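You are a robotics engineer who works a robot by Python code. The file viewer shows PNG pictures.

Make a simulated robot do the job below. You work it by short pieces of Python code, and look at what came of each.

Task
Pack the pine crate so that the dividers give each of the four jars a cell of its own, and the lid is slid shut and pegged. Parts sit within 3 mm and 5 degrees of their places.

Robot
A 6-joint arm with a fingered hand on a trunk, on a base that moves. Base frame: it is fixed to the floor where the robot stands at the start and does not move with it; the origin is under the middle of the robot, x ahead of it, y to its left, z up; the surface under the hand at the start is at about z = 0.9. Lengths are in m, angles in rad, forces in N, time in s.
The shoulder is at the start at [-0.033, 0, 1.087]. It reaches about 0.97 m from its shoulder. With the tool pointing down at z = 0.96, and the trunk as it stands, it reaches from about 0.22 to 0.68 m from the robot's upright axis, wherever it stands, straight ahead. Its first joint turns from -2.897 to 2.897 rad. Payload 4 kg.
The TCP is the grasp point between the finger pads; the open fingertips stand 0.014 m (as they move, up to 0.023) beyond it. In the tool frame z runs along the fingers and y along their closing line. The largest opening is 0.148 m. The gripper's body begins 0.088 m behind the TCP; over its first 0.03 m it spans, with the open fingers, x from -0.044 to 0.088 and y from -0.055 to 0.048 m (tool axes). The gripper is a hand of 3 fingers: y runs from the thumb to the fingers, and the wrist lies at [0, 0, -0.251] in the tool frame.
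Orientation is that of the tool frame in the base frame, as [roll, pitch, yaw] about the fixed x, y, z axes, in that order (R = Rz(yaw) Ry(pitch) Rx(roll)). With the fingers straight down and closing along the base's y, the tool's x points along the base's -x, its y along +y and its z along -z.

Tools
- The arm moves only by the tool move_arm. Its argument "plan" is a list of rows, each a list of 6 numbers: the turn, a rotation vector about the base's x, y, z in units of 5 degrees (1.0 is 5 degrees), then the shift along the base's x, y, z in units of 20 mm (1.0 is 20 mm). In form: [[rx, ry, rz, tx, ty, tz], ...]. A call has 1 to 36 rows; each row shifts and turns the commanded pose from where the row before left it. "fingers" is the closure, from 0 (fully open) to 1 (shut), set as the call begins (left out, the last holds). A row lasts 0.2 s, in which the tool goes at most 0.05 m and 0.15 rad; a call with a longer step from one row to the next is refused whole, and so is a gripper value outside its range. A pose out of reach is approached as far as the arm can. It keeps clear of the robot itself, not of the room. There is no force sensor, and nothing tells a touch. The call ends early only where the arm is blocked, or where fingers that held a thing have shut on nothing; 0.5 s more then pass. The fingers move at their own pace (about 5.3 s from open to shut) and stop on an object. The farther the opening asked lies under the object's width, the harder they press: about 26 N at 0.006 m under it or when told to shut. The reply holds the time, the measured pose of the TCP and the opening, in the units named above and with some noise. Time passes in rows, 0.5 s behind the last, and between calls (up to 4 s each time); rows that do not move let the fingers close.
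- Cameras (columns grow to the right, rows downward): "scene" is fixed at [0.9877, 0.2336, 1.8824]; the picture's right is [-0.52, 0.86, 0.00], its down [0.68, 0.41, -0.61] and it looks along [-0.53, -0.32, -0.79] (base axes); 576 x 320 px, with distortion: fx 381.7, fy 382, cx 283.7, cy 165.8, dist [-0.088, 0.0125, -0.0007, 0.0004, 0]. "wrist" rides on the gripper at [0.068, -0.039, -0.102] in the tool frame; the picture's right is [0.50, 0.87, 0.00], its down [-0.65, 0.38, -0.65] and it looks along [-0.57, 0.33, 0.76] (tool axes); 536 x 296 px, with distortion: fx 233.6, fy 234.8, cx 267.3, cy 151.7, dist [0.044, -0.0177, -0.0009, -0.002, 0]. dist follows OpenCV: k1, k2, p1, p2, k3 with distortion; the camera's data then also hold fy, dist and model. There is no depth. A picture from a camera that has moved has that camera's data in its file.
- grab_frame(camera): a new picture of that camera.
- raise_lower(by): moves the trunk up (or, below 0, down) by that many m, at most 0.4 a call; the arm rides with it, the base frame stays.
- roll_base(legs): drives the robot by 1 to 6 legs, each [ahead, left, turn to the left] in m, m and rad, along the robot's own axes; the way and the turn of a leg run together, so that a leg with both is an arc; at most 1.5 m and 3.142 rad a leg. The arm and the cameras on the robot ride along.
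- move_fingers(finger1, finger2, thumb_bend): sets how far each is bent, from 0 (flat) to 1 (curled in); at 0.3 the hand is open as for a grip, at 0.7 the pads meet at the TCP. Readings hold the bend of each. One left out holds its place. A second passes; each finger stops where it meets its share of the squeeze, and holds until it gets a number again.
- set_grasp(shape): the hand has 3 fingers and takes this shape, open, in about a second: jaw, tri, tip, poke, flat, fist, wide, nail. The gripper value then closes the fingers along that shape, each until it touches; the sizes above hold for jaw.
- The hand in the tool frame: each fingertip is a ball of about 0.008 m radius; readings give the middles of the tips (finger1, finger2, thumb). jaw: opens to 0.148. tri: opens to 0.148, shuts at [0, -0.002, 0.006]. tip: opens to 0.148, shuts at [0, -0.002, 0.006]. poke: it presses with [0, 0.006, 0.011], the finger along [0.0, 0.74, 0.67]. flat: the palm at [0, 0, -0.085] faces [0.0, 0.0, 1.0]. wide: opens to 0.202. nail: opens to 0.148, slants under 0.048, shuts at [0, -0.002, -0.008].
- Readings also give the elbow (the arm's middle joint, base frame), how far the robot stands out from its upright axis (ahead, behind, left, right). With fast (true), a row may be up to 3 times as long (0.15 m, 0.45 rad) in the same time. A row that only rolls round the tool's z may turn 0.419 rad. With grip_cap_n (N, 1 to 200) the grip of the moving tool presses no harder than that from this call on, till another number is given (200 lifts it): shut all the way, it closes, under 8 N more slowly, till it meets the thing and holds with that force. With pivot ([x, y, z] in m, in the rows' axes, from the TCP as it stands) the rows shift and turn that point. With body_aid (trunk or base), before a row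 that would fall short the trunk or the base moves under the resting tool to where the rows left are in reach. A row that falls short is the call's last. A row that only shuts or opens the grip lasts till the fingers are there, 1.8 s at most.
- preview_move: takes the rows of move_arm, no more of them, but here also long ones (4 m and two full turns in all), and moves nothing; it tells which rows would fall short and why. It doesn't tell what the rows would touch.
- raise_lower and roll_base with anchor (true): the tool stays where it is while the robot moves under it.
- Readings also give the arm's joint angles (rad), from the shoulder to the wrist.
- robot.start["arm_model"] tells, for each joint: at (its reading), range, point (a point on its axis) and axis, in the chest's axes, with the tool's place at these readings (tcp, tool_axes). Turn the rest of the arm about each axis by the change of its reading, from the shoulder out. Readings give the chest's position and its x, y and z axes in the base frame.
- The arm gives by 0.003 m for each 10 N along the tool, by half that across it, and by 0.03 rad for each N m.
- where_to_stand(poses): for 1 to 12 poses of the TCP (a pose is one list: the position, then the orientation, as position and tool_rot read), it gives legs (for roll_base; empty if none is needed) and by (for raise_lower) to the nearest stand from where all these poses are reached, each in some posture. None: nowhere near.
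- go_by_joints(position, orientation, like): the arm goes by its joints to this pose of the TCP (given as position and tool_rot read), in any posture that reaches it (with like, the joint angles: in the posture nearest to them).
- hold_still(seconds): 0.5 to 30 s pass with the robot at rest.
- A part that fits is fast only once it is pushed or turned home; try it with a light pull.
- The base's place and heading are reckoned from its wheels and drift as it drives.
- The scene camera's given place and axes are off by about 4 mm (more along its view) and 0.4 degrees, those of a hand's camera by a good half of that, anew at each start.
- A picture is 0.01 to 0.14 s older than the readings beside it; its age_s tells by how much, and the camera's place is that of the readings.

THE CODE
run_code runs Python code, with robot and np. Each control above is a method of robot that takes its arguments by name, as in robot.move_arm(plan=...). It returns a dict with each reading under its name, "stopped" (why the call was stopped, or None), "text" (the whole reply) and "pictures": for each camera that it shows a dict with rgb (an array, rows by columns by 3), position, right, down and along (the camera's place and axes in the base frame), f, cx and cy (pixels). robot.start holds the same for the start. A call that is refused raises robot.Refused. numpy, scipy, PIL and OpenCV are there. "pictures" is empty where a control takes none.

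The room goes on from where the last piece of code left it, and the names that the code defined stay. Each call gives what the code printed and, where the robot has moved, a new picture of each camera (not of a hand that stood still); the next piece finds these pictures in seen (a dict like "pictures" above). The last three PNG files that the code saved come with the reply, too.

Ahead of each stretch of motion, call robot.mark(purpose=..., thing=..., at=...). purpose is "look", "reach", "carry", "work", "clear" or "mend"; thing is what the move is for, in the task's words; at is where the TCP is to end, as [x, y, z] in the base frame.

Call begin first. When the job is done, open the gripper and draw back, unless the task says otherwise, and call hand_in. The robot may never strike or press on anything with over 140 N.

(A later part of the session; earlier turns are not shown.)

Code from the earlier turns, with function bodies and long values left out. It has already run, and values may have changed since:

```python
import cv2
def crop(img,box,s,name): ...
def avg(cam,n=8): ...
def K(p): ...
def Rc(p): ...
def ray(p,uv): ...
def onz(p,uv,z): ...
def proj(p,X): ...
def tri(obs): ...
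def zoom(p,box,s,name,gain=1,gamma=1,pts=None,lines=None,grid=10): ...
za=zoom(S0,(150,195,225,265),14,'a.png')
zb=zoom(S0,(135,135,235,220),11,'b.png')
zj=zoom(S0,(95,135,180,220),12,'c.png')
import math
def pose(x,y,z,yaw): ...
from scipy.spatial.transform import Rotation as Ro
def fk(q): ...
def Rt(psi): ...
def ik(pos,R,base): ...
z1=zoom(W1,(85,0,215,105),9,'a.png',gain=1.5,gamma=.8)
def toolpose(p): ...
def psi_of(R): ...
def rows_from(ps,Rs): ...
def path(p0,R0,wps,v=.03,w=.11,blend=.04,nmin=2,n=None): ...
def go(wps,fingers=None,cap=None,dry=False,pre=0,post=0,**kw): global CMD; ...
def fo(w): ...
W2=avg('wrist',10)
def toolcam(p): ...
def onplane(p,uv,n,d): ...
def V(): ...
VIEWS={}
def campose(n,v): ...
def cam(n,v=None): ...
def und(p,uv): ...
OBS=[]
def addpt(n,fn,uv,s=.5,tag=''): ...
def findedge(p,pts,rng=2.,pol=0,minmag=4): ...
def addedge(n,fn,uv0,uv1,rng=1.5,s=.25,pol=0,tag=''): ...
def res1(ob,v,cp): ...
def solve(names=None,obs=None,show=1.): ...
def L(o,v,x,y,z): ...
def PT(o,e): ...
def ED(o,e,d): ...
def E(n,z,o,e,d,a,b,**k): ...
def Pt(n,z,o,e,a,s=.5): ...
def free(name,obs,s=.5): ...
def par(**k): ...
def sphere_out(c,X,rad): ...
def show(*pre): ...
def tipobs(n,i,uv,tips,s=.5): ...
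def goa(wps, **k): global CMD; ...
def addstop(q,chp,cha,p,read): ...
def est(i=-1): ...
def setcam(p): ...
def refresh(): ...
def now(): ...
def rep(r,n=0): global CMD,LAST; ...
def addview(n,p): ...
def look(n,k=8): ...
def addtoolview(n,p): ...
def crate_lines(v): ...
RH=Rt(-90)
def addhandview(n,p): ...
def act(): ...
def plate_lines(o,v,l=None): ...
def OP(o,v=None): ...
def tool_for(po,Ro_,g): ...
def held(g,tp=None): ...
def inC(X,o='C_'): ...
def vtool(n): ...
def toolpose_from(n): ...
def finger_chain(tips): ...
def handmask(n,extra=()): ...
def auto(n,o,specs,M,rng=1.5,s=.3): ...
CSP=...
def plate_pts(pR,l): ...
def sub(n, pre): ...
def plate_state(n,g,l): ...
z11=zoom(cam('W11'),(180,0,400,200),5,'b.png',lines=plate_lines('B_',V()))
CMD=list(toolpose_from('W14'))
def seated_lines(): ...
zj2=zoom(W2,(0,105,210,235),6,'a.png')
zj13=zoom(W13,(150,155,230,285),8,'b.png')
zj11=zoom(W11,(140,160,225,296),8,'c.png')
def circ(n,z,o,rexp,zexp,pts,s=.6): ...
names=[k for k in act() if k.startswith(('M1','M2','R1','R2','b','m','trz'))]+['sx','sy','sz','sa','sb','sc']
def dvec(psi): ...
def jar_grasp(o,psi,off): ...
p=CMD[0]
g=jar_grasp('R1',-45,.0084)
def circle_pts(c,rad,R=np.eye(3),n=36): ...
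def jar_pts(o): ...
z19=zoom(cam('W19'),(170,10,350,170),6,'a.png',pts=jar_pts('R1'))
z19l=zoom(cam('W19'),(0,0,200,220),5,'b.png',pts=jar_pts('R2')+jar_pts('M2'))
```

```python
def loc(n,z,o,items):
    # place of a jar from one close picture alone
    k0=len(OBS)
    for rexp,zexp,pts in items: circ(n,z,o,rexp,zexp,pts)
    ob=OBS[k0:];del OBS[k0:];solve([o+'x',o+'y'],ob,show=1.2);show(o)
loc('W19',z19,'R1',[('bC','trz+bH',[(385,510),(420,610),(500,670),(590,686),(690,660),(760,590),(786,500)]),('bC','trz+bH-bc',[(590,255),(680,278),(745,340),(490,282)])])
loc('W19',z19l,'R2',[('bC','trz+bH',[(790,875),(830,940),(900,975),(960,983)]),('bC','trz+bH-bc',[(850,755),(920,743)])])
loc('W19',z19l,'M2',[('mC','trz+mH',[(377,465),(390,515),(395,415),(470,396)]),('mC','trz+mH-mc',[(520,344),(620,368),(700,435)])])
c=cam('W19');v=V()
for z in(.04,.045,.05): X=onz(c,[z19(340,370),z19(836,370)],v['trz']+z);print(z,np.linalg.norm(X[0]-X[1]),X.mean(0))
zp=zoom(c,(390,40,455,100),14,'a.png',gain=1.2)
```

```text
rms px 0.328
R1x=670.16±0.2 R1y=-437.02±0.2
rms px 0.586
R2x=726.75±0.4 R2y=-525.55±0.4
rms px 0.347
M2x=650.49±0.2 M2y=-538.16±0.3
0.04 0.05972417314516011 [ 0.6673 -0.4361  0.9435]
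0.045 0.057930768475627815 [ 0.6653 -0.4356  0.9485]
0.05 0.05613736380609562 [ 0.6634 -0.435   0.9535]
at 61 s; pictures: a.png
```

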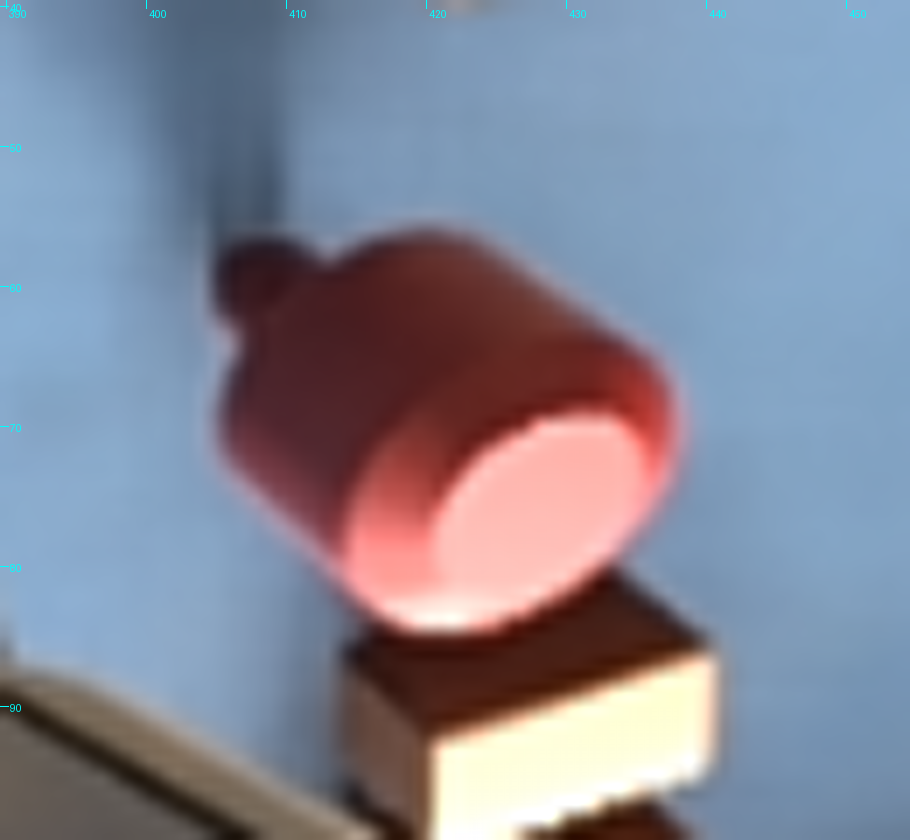

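```python
def raddist(c,uv,xy):
    d=ray(c,uv)[:,:2];d/=np.linalg.norm(d,axis=1,keepdims=True);w=np.array(xy)-c['position'][:2];return (d[:,0]*w[1]-d[:,1]*w[0])
print(raddist(c,[z19(383,220),z19(797,220),z19(355,300),z19(822,295),z19(340,370),z19(836,370)],(v['R1x'],v['R1y'])))
print(raddist(c,[z19l(540,265),z19l(490,305),z19l(850,430)],(v['M2x'],v['M2y'])))
g=jar_grasp('R1',-45,.0084)
r=goa([(g,Rt(-45))],v=.015)
look('W20')
r=rep(robot.move_fingers(finger1=.64,thumb_bend=.64,finger2=.32))
look('W21')
z21=zoom(cam('W21'),(150,10,380,190),5,'a.png',pts=jar_pts('R1'))
```

```text
[ 0.0292 -0.0298  0.0292 -0.0298  0.0282 -0.0288]
[ 0.0223  0.0216 -0.022 ]
rows 4 t 62.3 stopped None | pos [ 0.6783 -0.44    0.9757] err mm [ 0.1 -0.8  1.7] mrad [ 2.9 -0.9  0.1] psi -44.99 tilt [0.05 0.16] | raw-fk [ 0.6  1.4  0.2 -0.5  0.8  2.3] w 0.0665 bend [0.52, 0.52, 0.52] tips [[0.0346, 0.0199, 0.0057], [-0.0353, 0.0219, 0.0059], [-0.0004, -0.0414, 0.0063]] q [0.428, 0.527, 0.0, 1.386, 0.079, 1.082, -1.243] chest [0.1095, -0.2103, 1.0921]
rows 0 t 63.5 stopped None | pos [ 0.6786 -0.4398  0.9759] err mm [ 0.3 -0.6  1.8] mrad [ 3.5 -1.2  0.9] psi -44.95 tilt [0.07 0.2 ] | raw-fk [ 0.4  1.   0.7 -1.3  0.9  2.3] w 0.0354 bend [0.55, 0.38, 0.64] tips [[0.028, 0.0209, 0.0084], [-0.0583, 0.033, 0.0065], [0.0003, -0.0198, 0.0067]] q [0.428, 0.527, 0.0, 1.386, 0.08, 1.082, -1.244] chest [0.1095, -0.2104, 1.0921]
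at 63 s; pictures: scene, wrist, a.png
```

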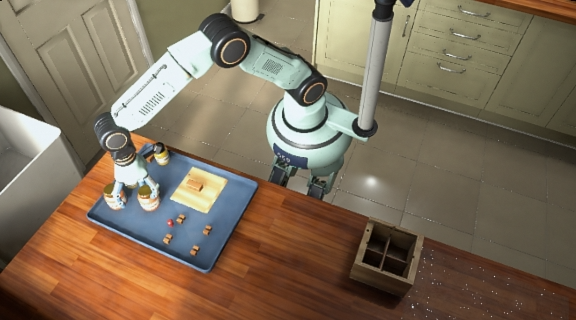

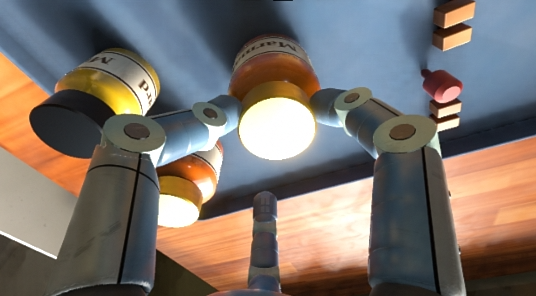

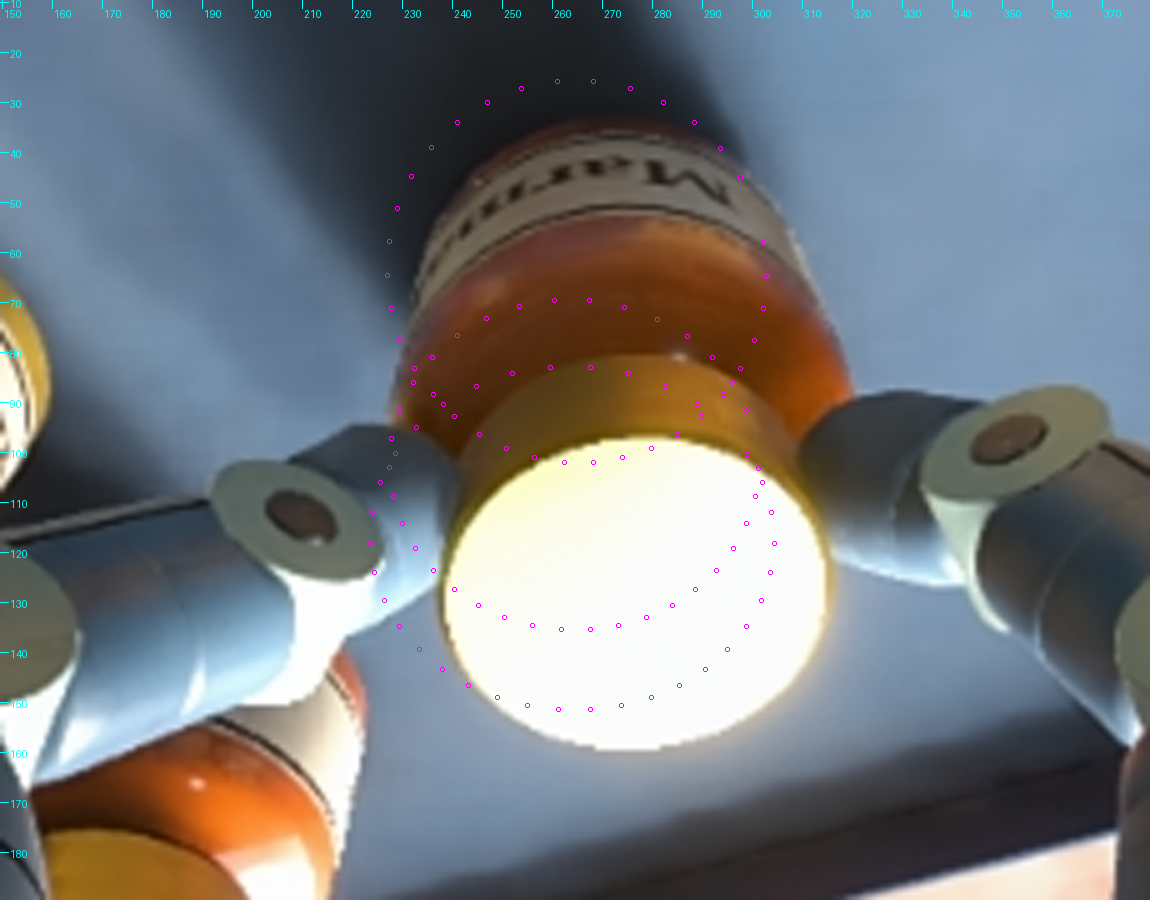

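```python
r=rep(robot.hold_still(seconds=.5))
look('W22');z22=zoom(cam('W22'),(150,10,380,190),5,'a.png')
loc('W21',z21,'R1',[('bC','trz+bH',[(438,590),(470,680),(550,735),(640,752),(740,725),(810,660),(835,570)]),('bC','trz+bH-bc',[(625,353),(720,370),(785,425),(520,385)])])
v=V();q,Q=toolpose_from('W21');jc=Q.T@(np.array([v['R1x'],v['R1y'],.969])-q);print(jc)
T=np.array(r['fingertips']);a=(T[0]-jc)[:2];b=(T[2]-jc)[:2];print(np.linalg.norm(a),np.linalg.norm(b),np.degrees(np.arccos(a@b/np.linalg.norm(a)/np.linalg.norm(b)))/2)
par(Tx=(v['R1x'],.02),Ty=(v['R1y'],.02))
loc('W21',z21,'T',[('bR','trz',[(615,116),(690,132),(540,136),(480,178)])])
```

```text
rows 0 t 64.0 stopped None | pos [ 0.6788 -0.4398  0.9765] err mm [ 0.5 -0.6  2.5] mrad [ 3.6 -1.2  1. ] psi -44.94 tilt [0.07 0.21] | raw-fk [-0.3  0.6 -0.3  1.   1.1  0.7] w 0.0351 bend [0.53, 0.37, 0.65] tips [[0.0308, 0.0242, 0.0092], [-0.0594, 0.0356, 0.0054], [-0.0004, -0.0156, 0.0039]] q [0.428, 0.527, 0.0, 1.384, 0.08, 1.084, -1.244] chest [0.1095, -0.2103, 1.0921]
rms px 0.654
R1x=677.51±0.2 R1y=-431.97±0.2
[0.0063 0.0048 0.0069]
0.03128635404292461 0.021453036146871666 73.212306009108
rms px 0.186
Tx=675.97±0.2 Ty=-432.46±0.5
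at 64 s; pictures: scene, wrist, a.png
```

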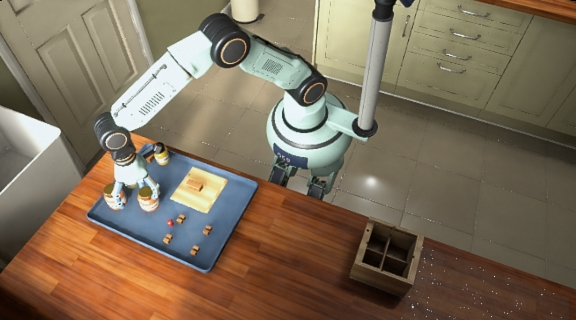

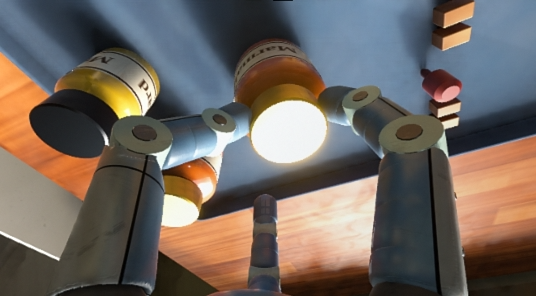

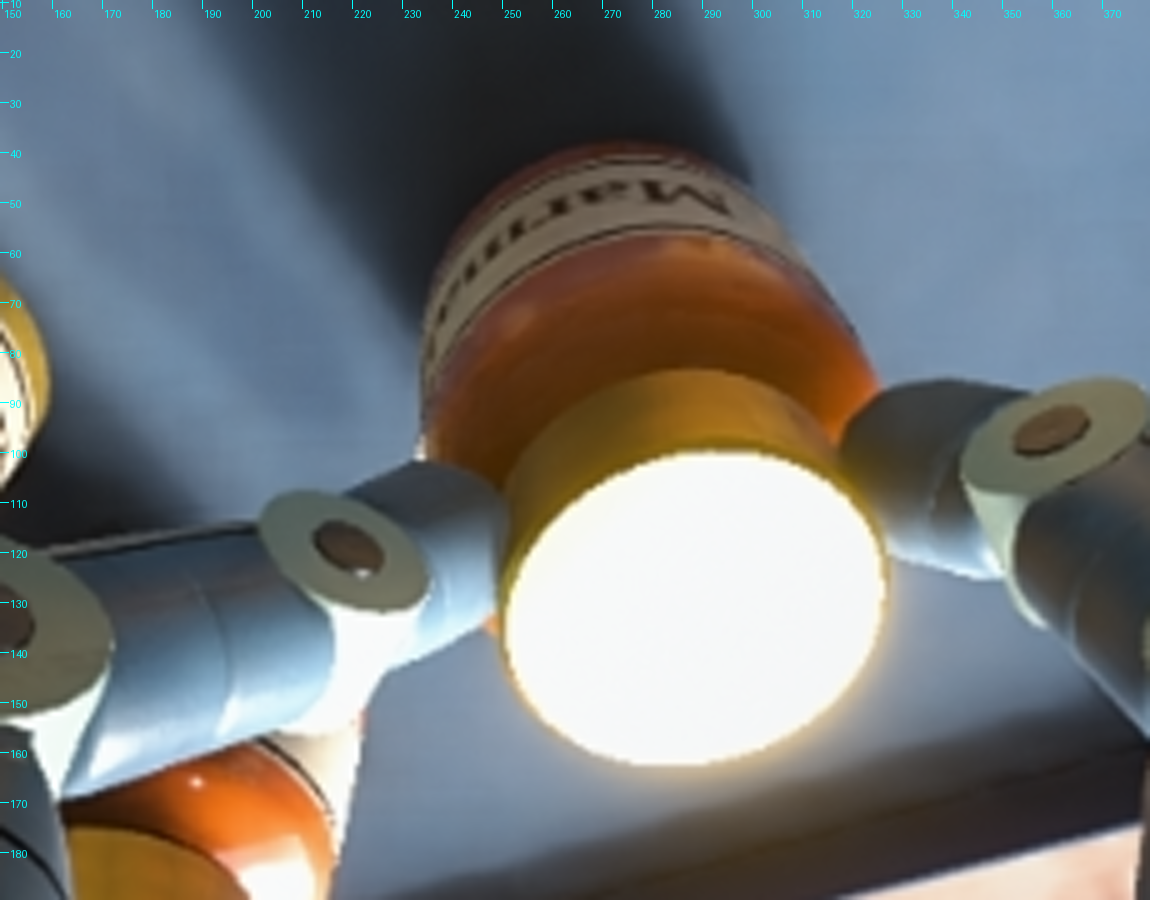

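```python
p=avg('wrist',3);zoom(p,(150,10,380,190),5,'a.png')
p=avg('scene',3);zoom(p,(95,135,180,230),8,'b.png')
```

```text
at 64 s; pictures: a.png, b.png
```

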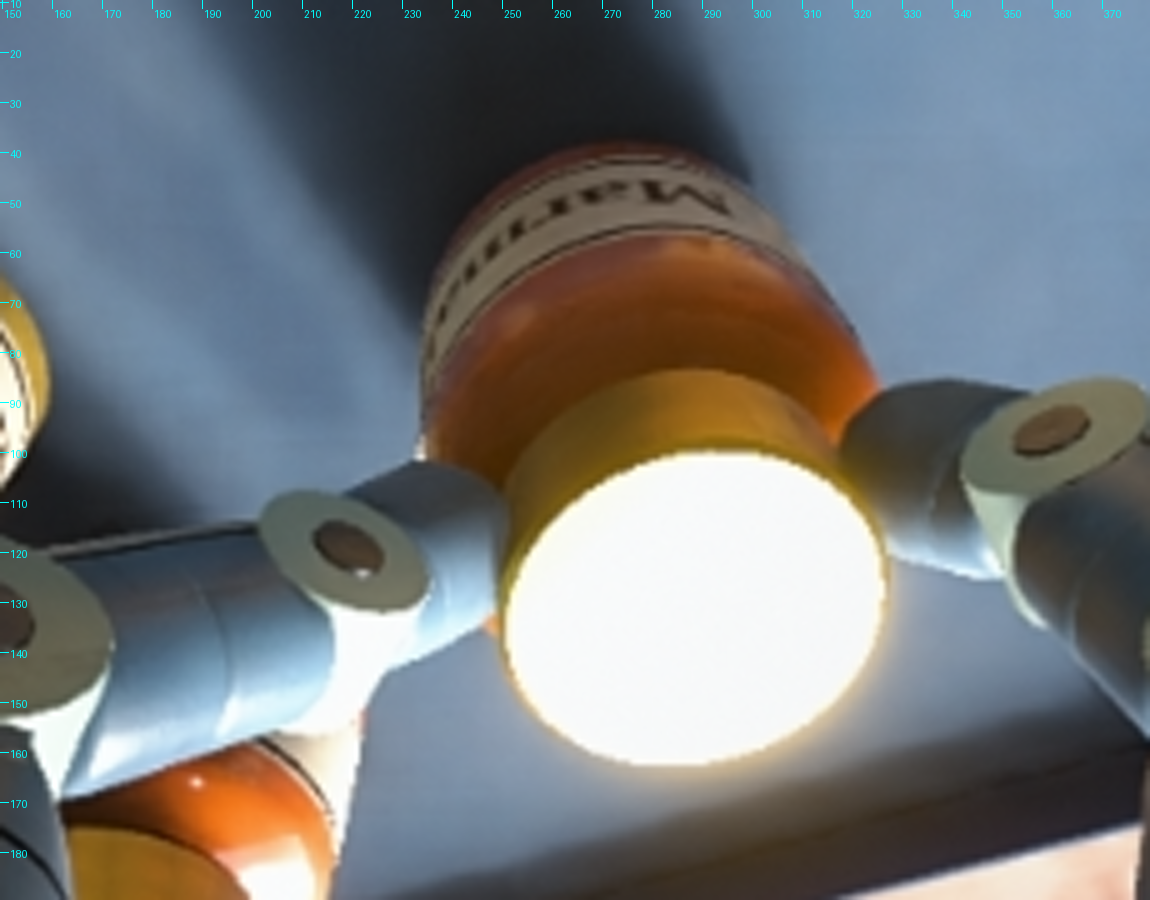

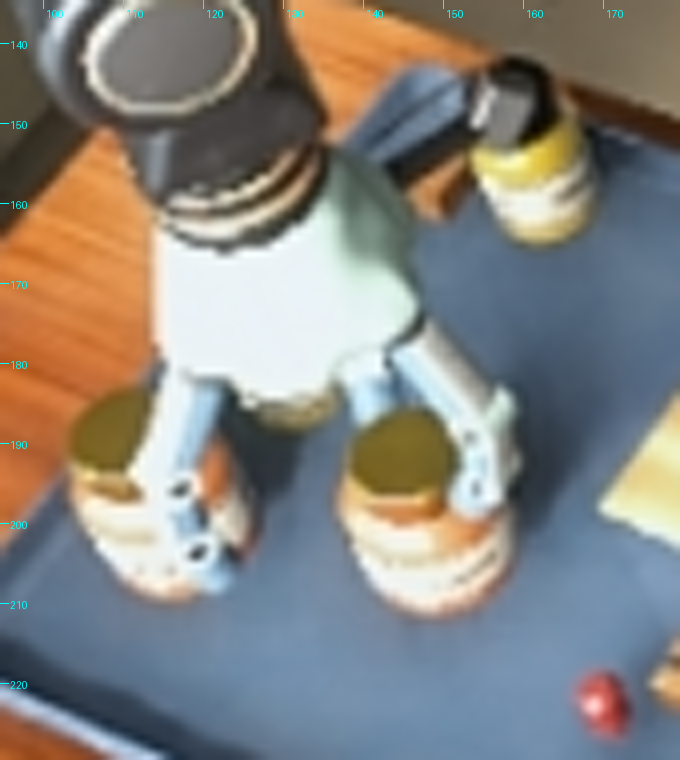

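```python
v=V();cell=L('C_',v,.0329,.0269,-.019)
robot.mark(purpose="carry",thing="first marmalade jar",at=cell.tolist())
r=go([(CMD[0]+[0,0,.015],None)],v=.005)
look('W23');z23=zoom(cam('W23'),(150,10,380,190),5,'a.png')
```

```text
rows 5 t 65.2 stopped None | pos [ 0.6789 -0.44    0.9902] err mm [ 0.6 -0.8  1.1] mrad [ 2.3 -0.1  2.2] psi -44.87 tilt [0.01 0.13] | raw-fk [-1.   0.4  0.6  1.5  1.  -2.7] w 0.0351 bend [0.52, 0.37, 0.65] tips [[0.0322, 0.0244, 0.0086], [-0.0594, 0.0356, 0.0054], [-0.0001, -0.0141, 0.0044]] q [0.429, 0.513, 0.0, 1.367, 0.077, 1.115, -1.243] chest [0.1098, -0.2104, 1.0921]
at 65 s; pictures: scene, wrist, a.png
```

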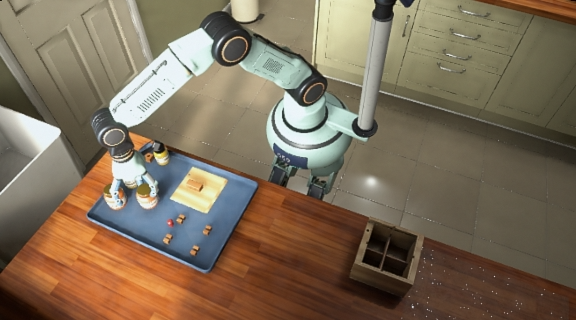

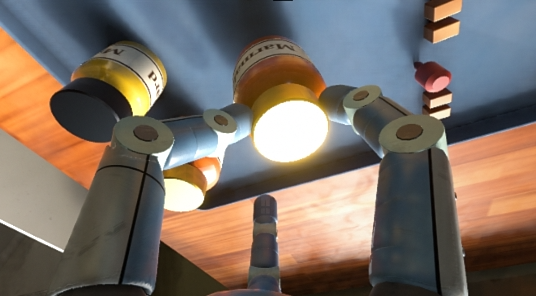

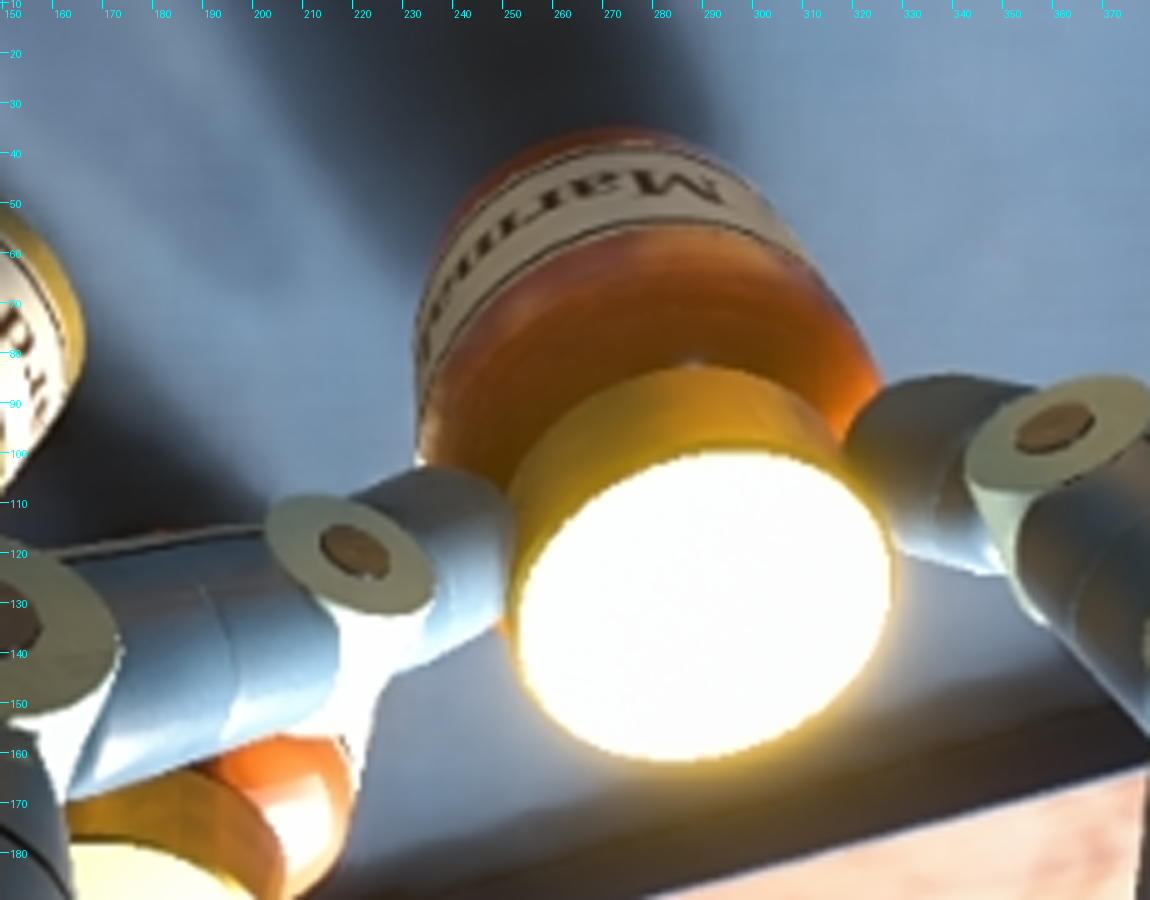

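```python
r=rep(robot.hold_still(seconds=1.5))
look('W24');z24=zoom(cam('W24'),(150,10,380,190),5,'a.png')
def shift(a,b,box):
    x0,y0,x1,y1=box;A=a['rgbf'][y0:y1,x0:x1].mean(2).astype(np.float32);B=b['rgbf'][y0:y1,x0:x1].mean(2).astype(np.float32)
    return cv2.findTransformECC(A,B,np.eye(2,3,dtype=np.float32),cv2.MOTION_TRANSLATION)[1][:,2]
print(shift(W23,W24,(245,36,305,62)),shift(W23,W24,(250,95,332,168)))
z20=zoom(cam('W20'),(150,10,380,190),5,'b.png')
```

```text
rows 0 t 66.7 stopped None | pos [ 0.6787 -0.44    0.9902] err mm [ 0.4 -0.8  1.2] mrad [ 2.3 -0.1  2. ] psi -44.89 tilt [0.01 0.13] | raw-fk [-0.9  0.5  0.5  1.6  0.9 -2.7] w 0.0351 bend [0.52, 0.37, 0.65] tips [[0.0322, 0.0244, 0.0086], [-0.0594, 0.0356, 0.0054], [-0.0001, -0.0141, 0.0044]] q [0.429, 0.513, 0.0, 1.367, 0.077, 1.115, -1.243] chest [0.1097, -0.2104, 1.0921]
[ 0.0139 -0.166 ] [-0.0019  0.0115]
at 67 s; pictures: scene, wrist, a.png, b.png
```

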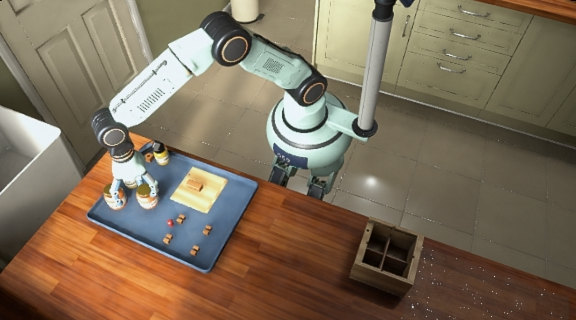

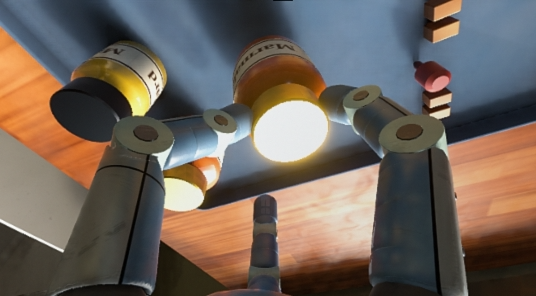

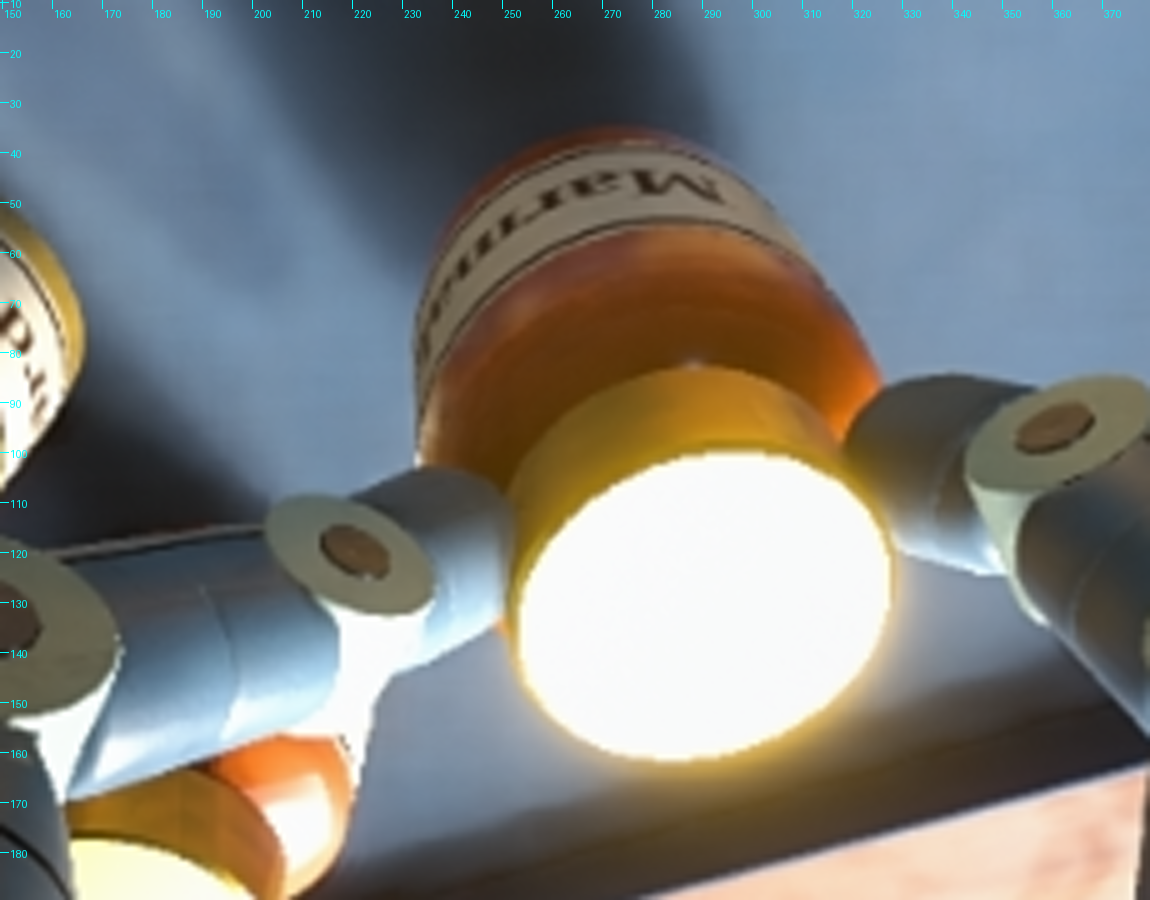

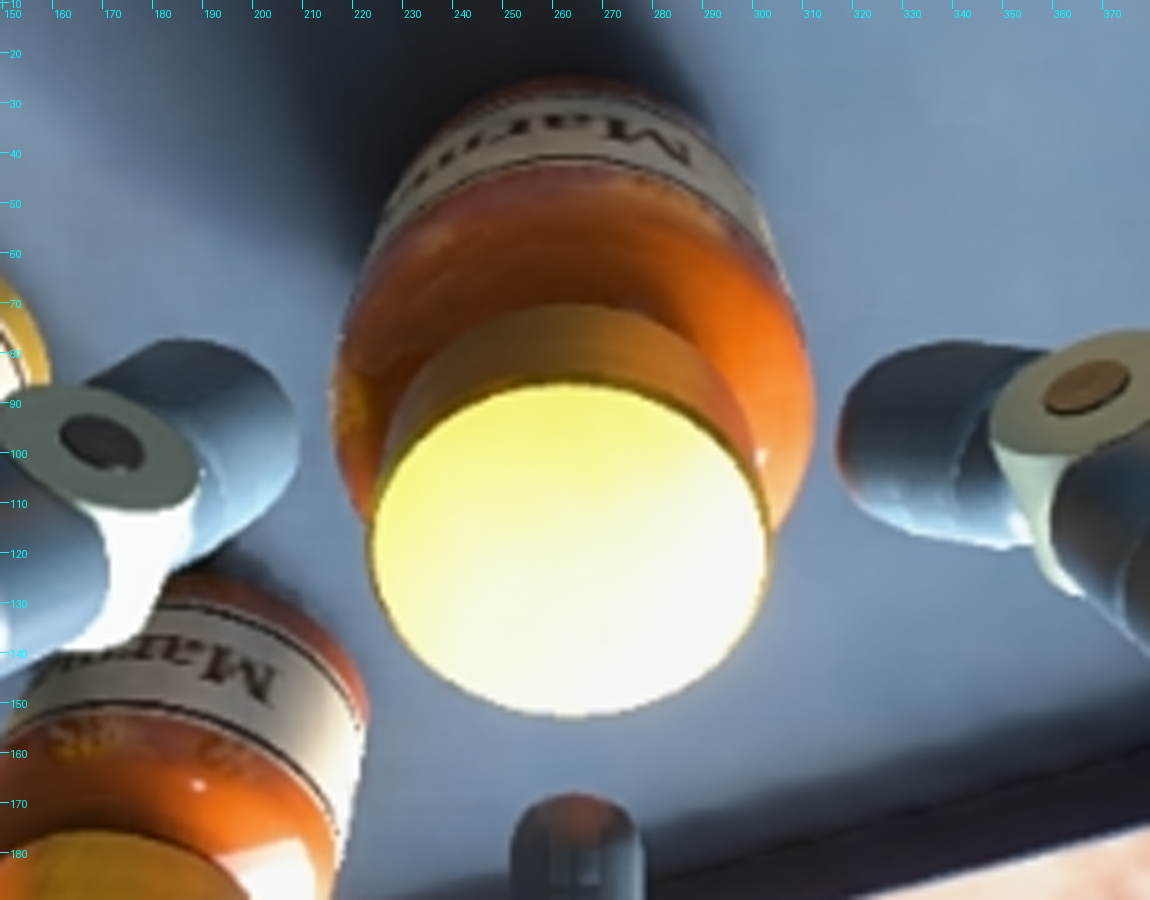

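```python
def tcirc(n,uv,o,rexp,zexp,s=.4):
    q=und(VIEWS[n],uv);q=np.c_[q,np.ones(len(q))];cr=compile(rexp,'r','eval');cz=compile(zexp,'z','eval')
    def fn(v,oc,R,ob):
        rr=eval(cr,{},v);p,Rj=OP(o,v);c=p+Rj[:,2]*eval(cz,{},v)
        Hm=np.c_[R@Rj[:,0]*rr,R@Rj[:,1]*rr,R@(c-oc)];Hi=np.linalg.inv(Hm);C=Hi.T@np.diag([1,1,-1.])@Hi
        g=q@C;return (g*q).sum(1)/(2*np.hypot(g[:,0],g[:,1]))
    return dict(k='f',n=n,fn=fn,s=s,tag=o+rexp+zexp,uv=np.array(uv))
def tsil(n,uv,o,rexp,s=.4):
    q=und(VIEWS[n],uv);q=np.c_[q,np.ones(len(q))];cr=compile(rexp,'r','eval')
    def fn(v,oc,R,ob):
        p,Rj=OP(o,v);N=np.cross(q@R,Rj[:,2]);N/=np.linalg.norm(N,axis=1,keepdims=True)
        return (np.abs(N@(p-oc))-eval(cr,{},v))/np.linalg.norm(p-oc)
    return dict(k='f',n=n,fn=fn,s=s,tag=o+'sil',uv=np.array(uv))
def U(z,pts): return np.array([z(*a) for a in pts])
def body(o,p,sp=.01,sr=.1,sz=None): par(**{o+'x':(p[0],sp),o+'y':(p[1],sp),o+'z':(p[2],sz or sp),o+'th':(0,1e-6),o+'rx':(0,sr),o+'ry':(0,sr)})
par(bF=(.0203,.002),bL=(.0295,.001),bl1=(.036,.005),bl2=(.061,.005),bB=(.0285,.002))
body('U_',(.670,-.437,.9745),sr=.002,sz=.001)
ob=[tcirc('W20',U(z20,[(372,540),(405,635),(480,698),(575,717),(670,695),(742,630),(768,545),(740,460),(660,398),(570,383),(480,402),(405,460)]),'U_','bF','0'),
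tcirc('W20',U(z20,[(575,303),(660,322),(720,372),(490,323),(425,375)]),'U_','bC','-bc'),
tcirc('W20',U(z20,[(575,156),(660,168),(740,218),(490,173),(410,228)]),'U_','bL','-bl1'),
tcirc('W20',U(z20,[(575,93),(650,104),(700,130),(500,107),(450,137)]),'U_','bL','-bl2'),
tcirc('W20',U(z20,[(575,75),(640,84),(510,88)]),'U_','bB','-bH'),
tsil('W20',U(z20,[(383,215),(355,295),(765,215),(793,295)]),'U_','bL')]
JN=lambda o:[o+k for k in('x','y','z','rx','ry')]
solve(JN('U_')+['bF','bL','bl1','bl2','bB','bc'],ob);show('U_','b')
addhandview('WH24',W24);n,z='WH24',z24
body('K_',(.009,.009,0),sz=.003)
ob=[tcirc(n,U(z,[(517,620),(540,695),(600,745),(680,763),(780,738),(860,670),(892,580),(865,505),(805,462),(735,451),(640,474),(555,535)]),'K_','bF','0'),
tcirc(n,U(z,[(700,366),(780,383),(825,420),(610,388),(545,435)]),'K_','bC','-bc'),
tcirc(n,U(z,[(660,219),(730,225),(790,252),(560,245),(470,315)]),'K_','bL','-bl1'),
tcirc(n,U(z,[(630,146),(700,157),(550,163),(480,213),(435,280)]),'K_','bL','-bl2'),
tcirc(n,U(z,[(620,125),(680,135),(540,143),(480,187)]),'K_','bB','-bH'),
tsil(n,U(z,[(413,340),(415,400),(780,212),(825,275)]),'K_','bL')]
solve(JN('K_'),ob);show('K_')
# finger joint discs in the hand frame
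def joints_from(n,uvT,uvF,tips):
    c=cam(n);out=[]
    for uv,i in((uvT,2),(uvF,0)):
        tp=RH@np.array(tips[i]);a=math.radians([60,0,180][i]);b=.032*np.array([math.cos(a),math.sin(a),0]);e=b/.032
        t=np.array([-e[1],e[0],0]);t*=np.sign(t@c['position']);b=b+[0,0,.095]
        w=tp-b;nrm=np.cross(e,w);nrm/=np.linalg.norm(nrm);nrm*=np.sign(nrm@t)
        X=onplane(c,uv,nrm,nrm@b+.009)-nrm*.009
        out.append(dict(base=b,mid=X[0],dis=X[1],tip=tp,ax=nrm))
    return out
FJ=joints_from('WH24',[(143,132),z24(355,552)],[(409,132),z24(1055,429)],W24['tips']);print(FJ)
def finger_cloud(F):
    P=[]
    for f in F:
        a=f['ax'];u=np.cross(a,[0,0,1]);u/=np.linalg.norm(u);w=np.cross(a,u)
        for k,rd in(('dis',.0085),('mid',.0095)):
            for t in np.linspace(0,6.283,24):
                for s in(-1,1): P.append(np.r_[f[k]+rd*(u*math.cos(t)+w*math.sin(t))+s*.009*a,0])
        for X in np.linspace(f['tip'],f['dis'],10): P.append(np.r_[X,.0087])
        for X in np.linspace(f['dis'],f['mid'],10): P.append(np.r_[X,.0092])
    return np.array(P)
def crate_dist(X):
    v=V();Y=inC(X);cu,cv,ci,cp=v['cu'],v['cv'],v['ciu'],v['cvp'];out=[]
    for lo,hi in [((ci,-cv,-.1),(cu,cv,0)),((-cu,-cv,-.1),(-ci,cv,0)),((-cu,cp,-.1),(cu,cv,0)),((-cu,-cv,-.1),(cu,-cp,-v['clow']))]:
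        d=np.maximum(np.array(lo)-Y,Y-np.array(hi));out.append(np.linalg.norm(np.maximum(d,0),axis=1)+np.minimum(d.max(1),0))
    return np.min(out,0)
def jar_tool(top,psi,g): return tool_for(top,Ro.from_euler('z',psi+90,degrees=True).as_matrix(),g)
def clear(tp,F):
    o=[]
    for f in F:
        P=finger_cloud([f]);X=tp[0]+P[:,:3]@(tp[1]@RH.T).T;o.append((crate_dist(X)-P[:,3]).min())
    return (np.array(o)*1e3).round(1)
v=V();top=L('C_',v,.0329,.0269,-v['cfl']+v['bH'])
for psi in range(11,36,3): print(psi,clear(jar_tool(top,psi,'K_'),FJ))
```

```text
res W20 U_bL-bl1 [ 0.02  0.68  0.44 -0.47 -1.35]
rms px 0.434
bR=28.27±0.8 bC=21.09±0.2 bH=71.02±0.7 bc=17.58±0.8 bF=20.76±0.2 bL=30.03±0.3 bl1=36.41±0.8 bl2=63.01±1.0 bB=30.13±0.4 U_x=671.11±0.5 U_y=-437.49±0.2 U_z=974.42±0.8 U_th=0.00±0.0 U_rx=-0.39±1.7 U_ry=0.08±1.9
rms px 0.337
K_x=12.67±0.1 K_y=8.40±0.1 K_z=-0.71±0.3 K_th=0.00±0.0 K_rx=-55.68±2.4 K_ry=122.87±2.8
[{'base': array([-0.032,  0.   ,  0.095]), 'mid': array([-0.0487, -0.0001,  0.0403]), 'dis': array([-0.0261, -0.0001,  0.0158]), 'tip': array([-0.0141, -0.0001, -0.0044]), 'ax': array([ 0.   ,  1.   , -0.001])}, {'base': array([0.016 , 0.0277, 0.095 ]), 'mid': array([0.0307, 0.0482, 0.0433]), 'dis': array([0.0291, 0.0423, 0.0114]), 'tip': array([ 0.0244,  0.0322, -0.0086]), 'ax': array([-0.865 ,  0.4994, -0.0485])}]
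11 [9.4 6.1]
14 [6.3 8.1]
17 [ 4.1 10.1]
20 [ 1.6 12.2]
23 [-0.8 14.3]
26 [-3.2 16.4]
29 [-5.5 18.6]
32 [-7.3 20.7]
35 [-8.9 22.1]
at 67 s; pictures: none, as the robot has not moved
```

```python
tg=jar_tool(L('C_',v,.0329-.002,.0269-.002,v['bH']+.012),13,'K_');print(tg[0],psi_of(tg[1]))
p=now()[0]
wp=[(p+[0,0,.10],None),(tg[0]+[.02,-.07,.025],tg[1]),tg]
CMD=list(now());go(wp,v=.03,blend=.05,dry=True)
r=go(wp,v=.03,blend=.05)
look('W25');addhandview('WH25',W25)
def held_pts(g,k='b'):
    v=V();p,R=OP(g);return sum([circle_pts(p+R[:,2]*z,rr,R) for rr,z in [(v[k+'F'],0),(v[k+'C'],-v[k+'c']),(v[k+'L'],-v[k+'l1']),(v[k+'B'],-v[k+'H'])]],[])
z25=zoom(cam('WH25'),(150,0,380,190),5,'a.png',gain=1.3,gamma=.8,pts=held_pts('K_'))
zoom(cam('W25'),(100,0,450,250),3,'b.png',gain=1.3,gamma=.8,lines=crate_lines(V())+seated_lines())
```

```text
[0.5283 0.2667 1.077 ] (np.float64(12.75), array([-4.68,  6.12]))
30 every row is in reach
fingertips at the last pose, as now bent (base frame): [[0.49, 0.283, 1.072], [0.578, 0.314, 1.072], [0.53, 0.253, 1.071]]
rows 30 t 73.2 stopped None | pos [0.5279 0.2669 1.0763] err mm [-0.4  0.2 -0.8] mrad [-3.3 -0.1 -4.5] psi 12.49 tilt [-4.65  5.95] | raw-fk [-0.4  0.1 -0.3 -0.2  1.5  0.6] w 0.0351 bend [0.52, 0.37, 0.65] tips [[0.0322, 0.0244, 0.0086], [-0.0594, 0.0356, 0.0054], [-0.0001, -0.0141, 0.0044]] q [-0.887, 0.565, 0.0, 1.1, 0.003, 1.344, -0.913] chest [0.1097, -0.2102, 1.0921]
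at 73 s; pictures: scene, wrist, a.png, b.png
```

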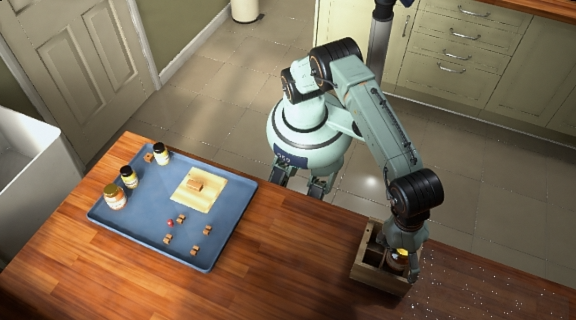

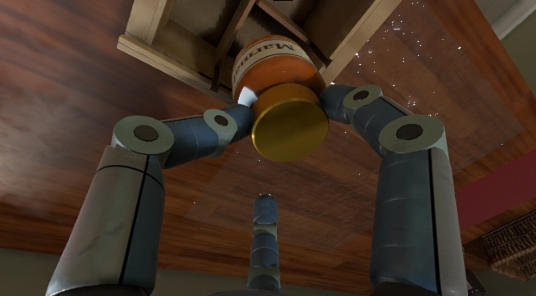

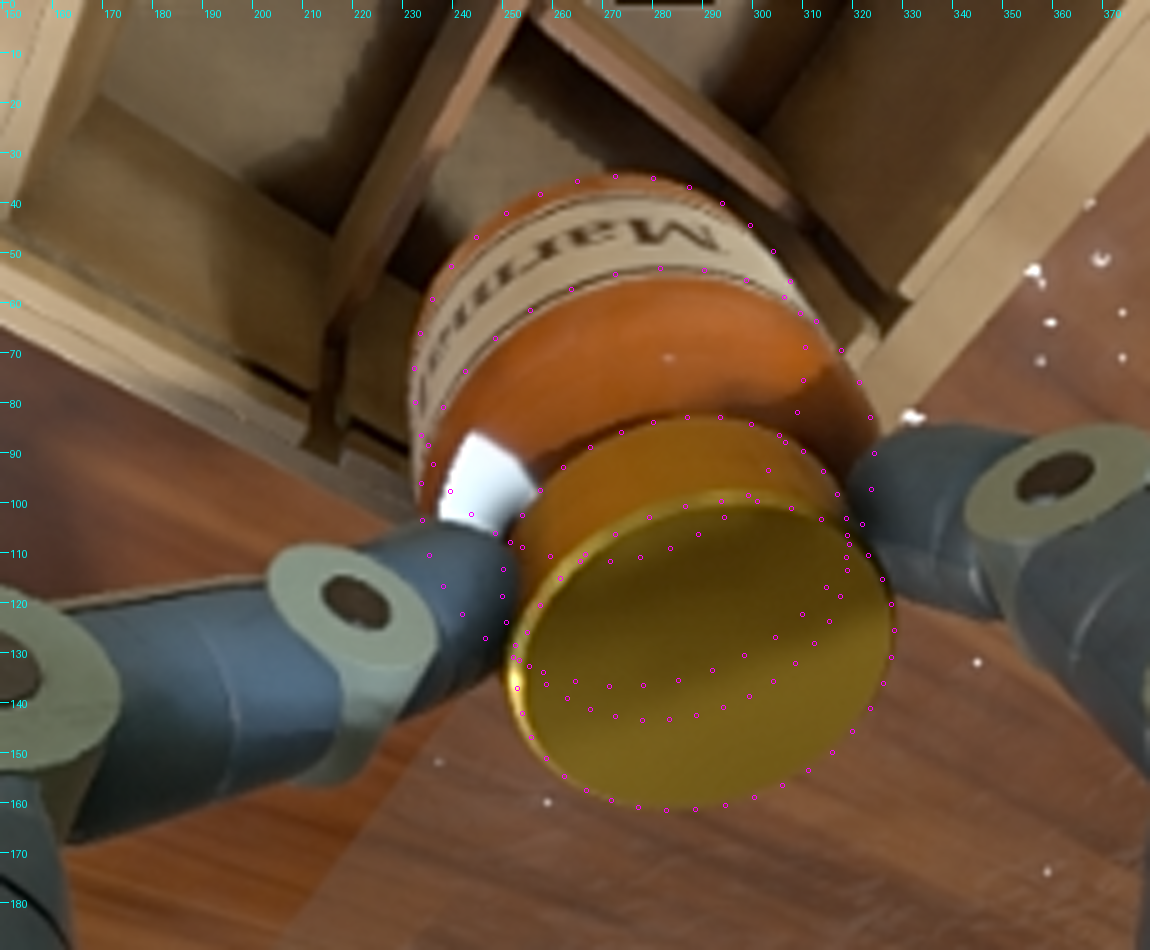

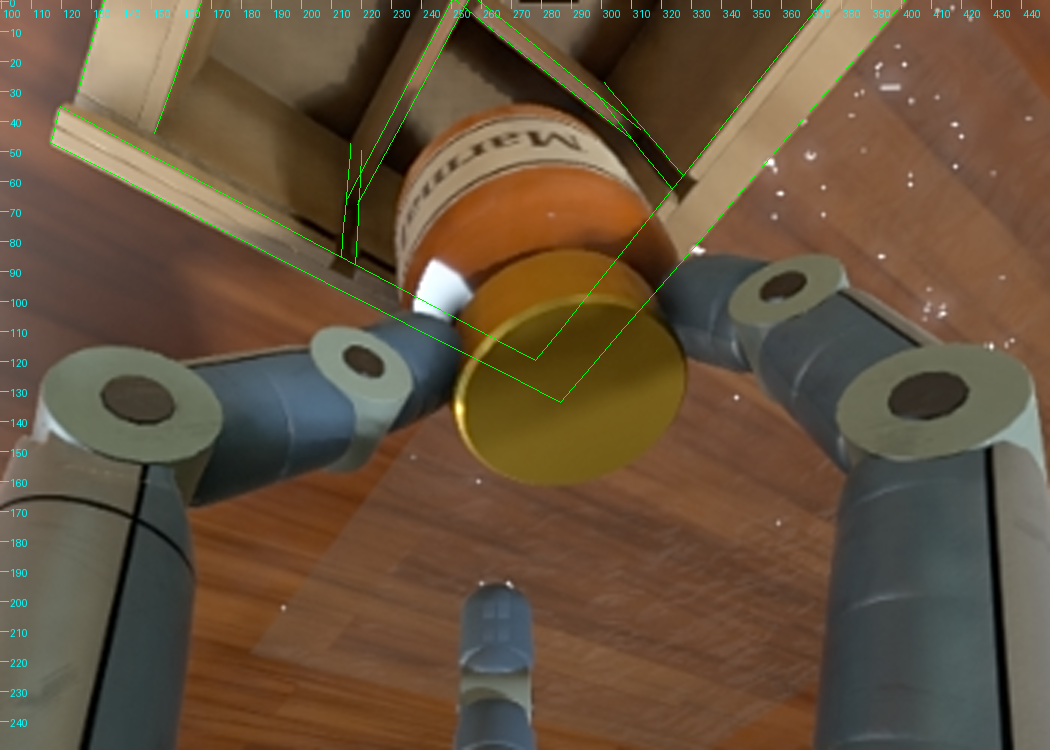

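```python
def held_world_pts(g,n,k='b'):
    q,Q=toolpose_from(n);return [q+Q@RH.T@p for p in held_pts(g,k)]
def relocate(n,extra=(),rng=2,specs=None):
    auto(n,'C_',specs or CSP,handmask(n,extra),rng=rng);sub([n],(n,));show(n)
def jar_state(n,g,k='b'):
    p,R=held(g,toolpose_from(n));H=V()[k+'H'];print('jar in crate mm: top',(inC(p)*1e3).round(1),'bottom',(inC(p-R[:,2]*H)*1e3).round(1));return inC(p-R[:,2]*H)
relocate('W25',[held_world_pts('K_','W25')]);jar_state('W25','K_')
CMD=list(toolpose_from('W25'))
r=go([jar_tool(L('C_',v,.0329-.0015,.0269-.0015,v['bH']-.005),13,'K_'),jar_tool(L('C_',v,.0329,.0269,v['bH']-.035),13,'K_')],v=.01)
look('W26');addhandview('WH26',W26)
relocate('W26',[held_world_pts('K_','W26')]);jar_state('W26','K_')
zoom(cam('W26'),(150,0,380,190),5,'a.png',gain=1.5,gamma=.8,pts=held_world_pts('K_','W26'),lines=seated_lines())
zoom(avg('scene',4),(345,200,445,300),9,'c.png',gain=1.5,gamma=.8)
```

```text
W25 C_ edges 7
rms px 0.203
W25x=0.15±0.2 W25y=-0.41±0.1 W25z=0.36±0.2 W25a=0.20±0.6 W25b=0.30±0.6 W25c=-0.13±0.6
jar in crate mm: top [30.4 25.4 81.7] bottom [30.3 25.1 10.7]
rows 7 t 74.8 stopped None | pos [0.5302 0.267  1.0298] err mm [ 0.3 -1.9 -0.2] mrad [-3.3 -0.  -4.4] psi 12.5 tilt [-4.65  5.96] | raw-fk [-1.3  0.6 -1.2 -0.   1.7 -0.1] w 0.0351 bend [0.52, 0.37, 0.65] tips [[0.0322, 0.0244, 0.0086], [-0.0594, 0.0356, 0.0054], [-0.0001, -0.0141, 0.0044]] q [-0.874, 0.592, 0.0, 1.185, 0.005, 1.232, -0.927] chest [0.1097, -0.2102, 1.0921]
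W26 C_ edges 6
rms px 0.273
W26x=0.30±0.1 W26y=-0.67±0.1 W26z=0.17±0.2 W26a=0.42±0.7 W26b=0.26±0.7 W26c=0.11±0.6
jar in crate mm: top [32.4 25.1 35.2] bottom [ 32.3  24.8 -35.8]
at 75 s; pictures: scene, wrist, a.png, c.png
```

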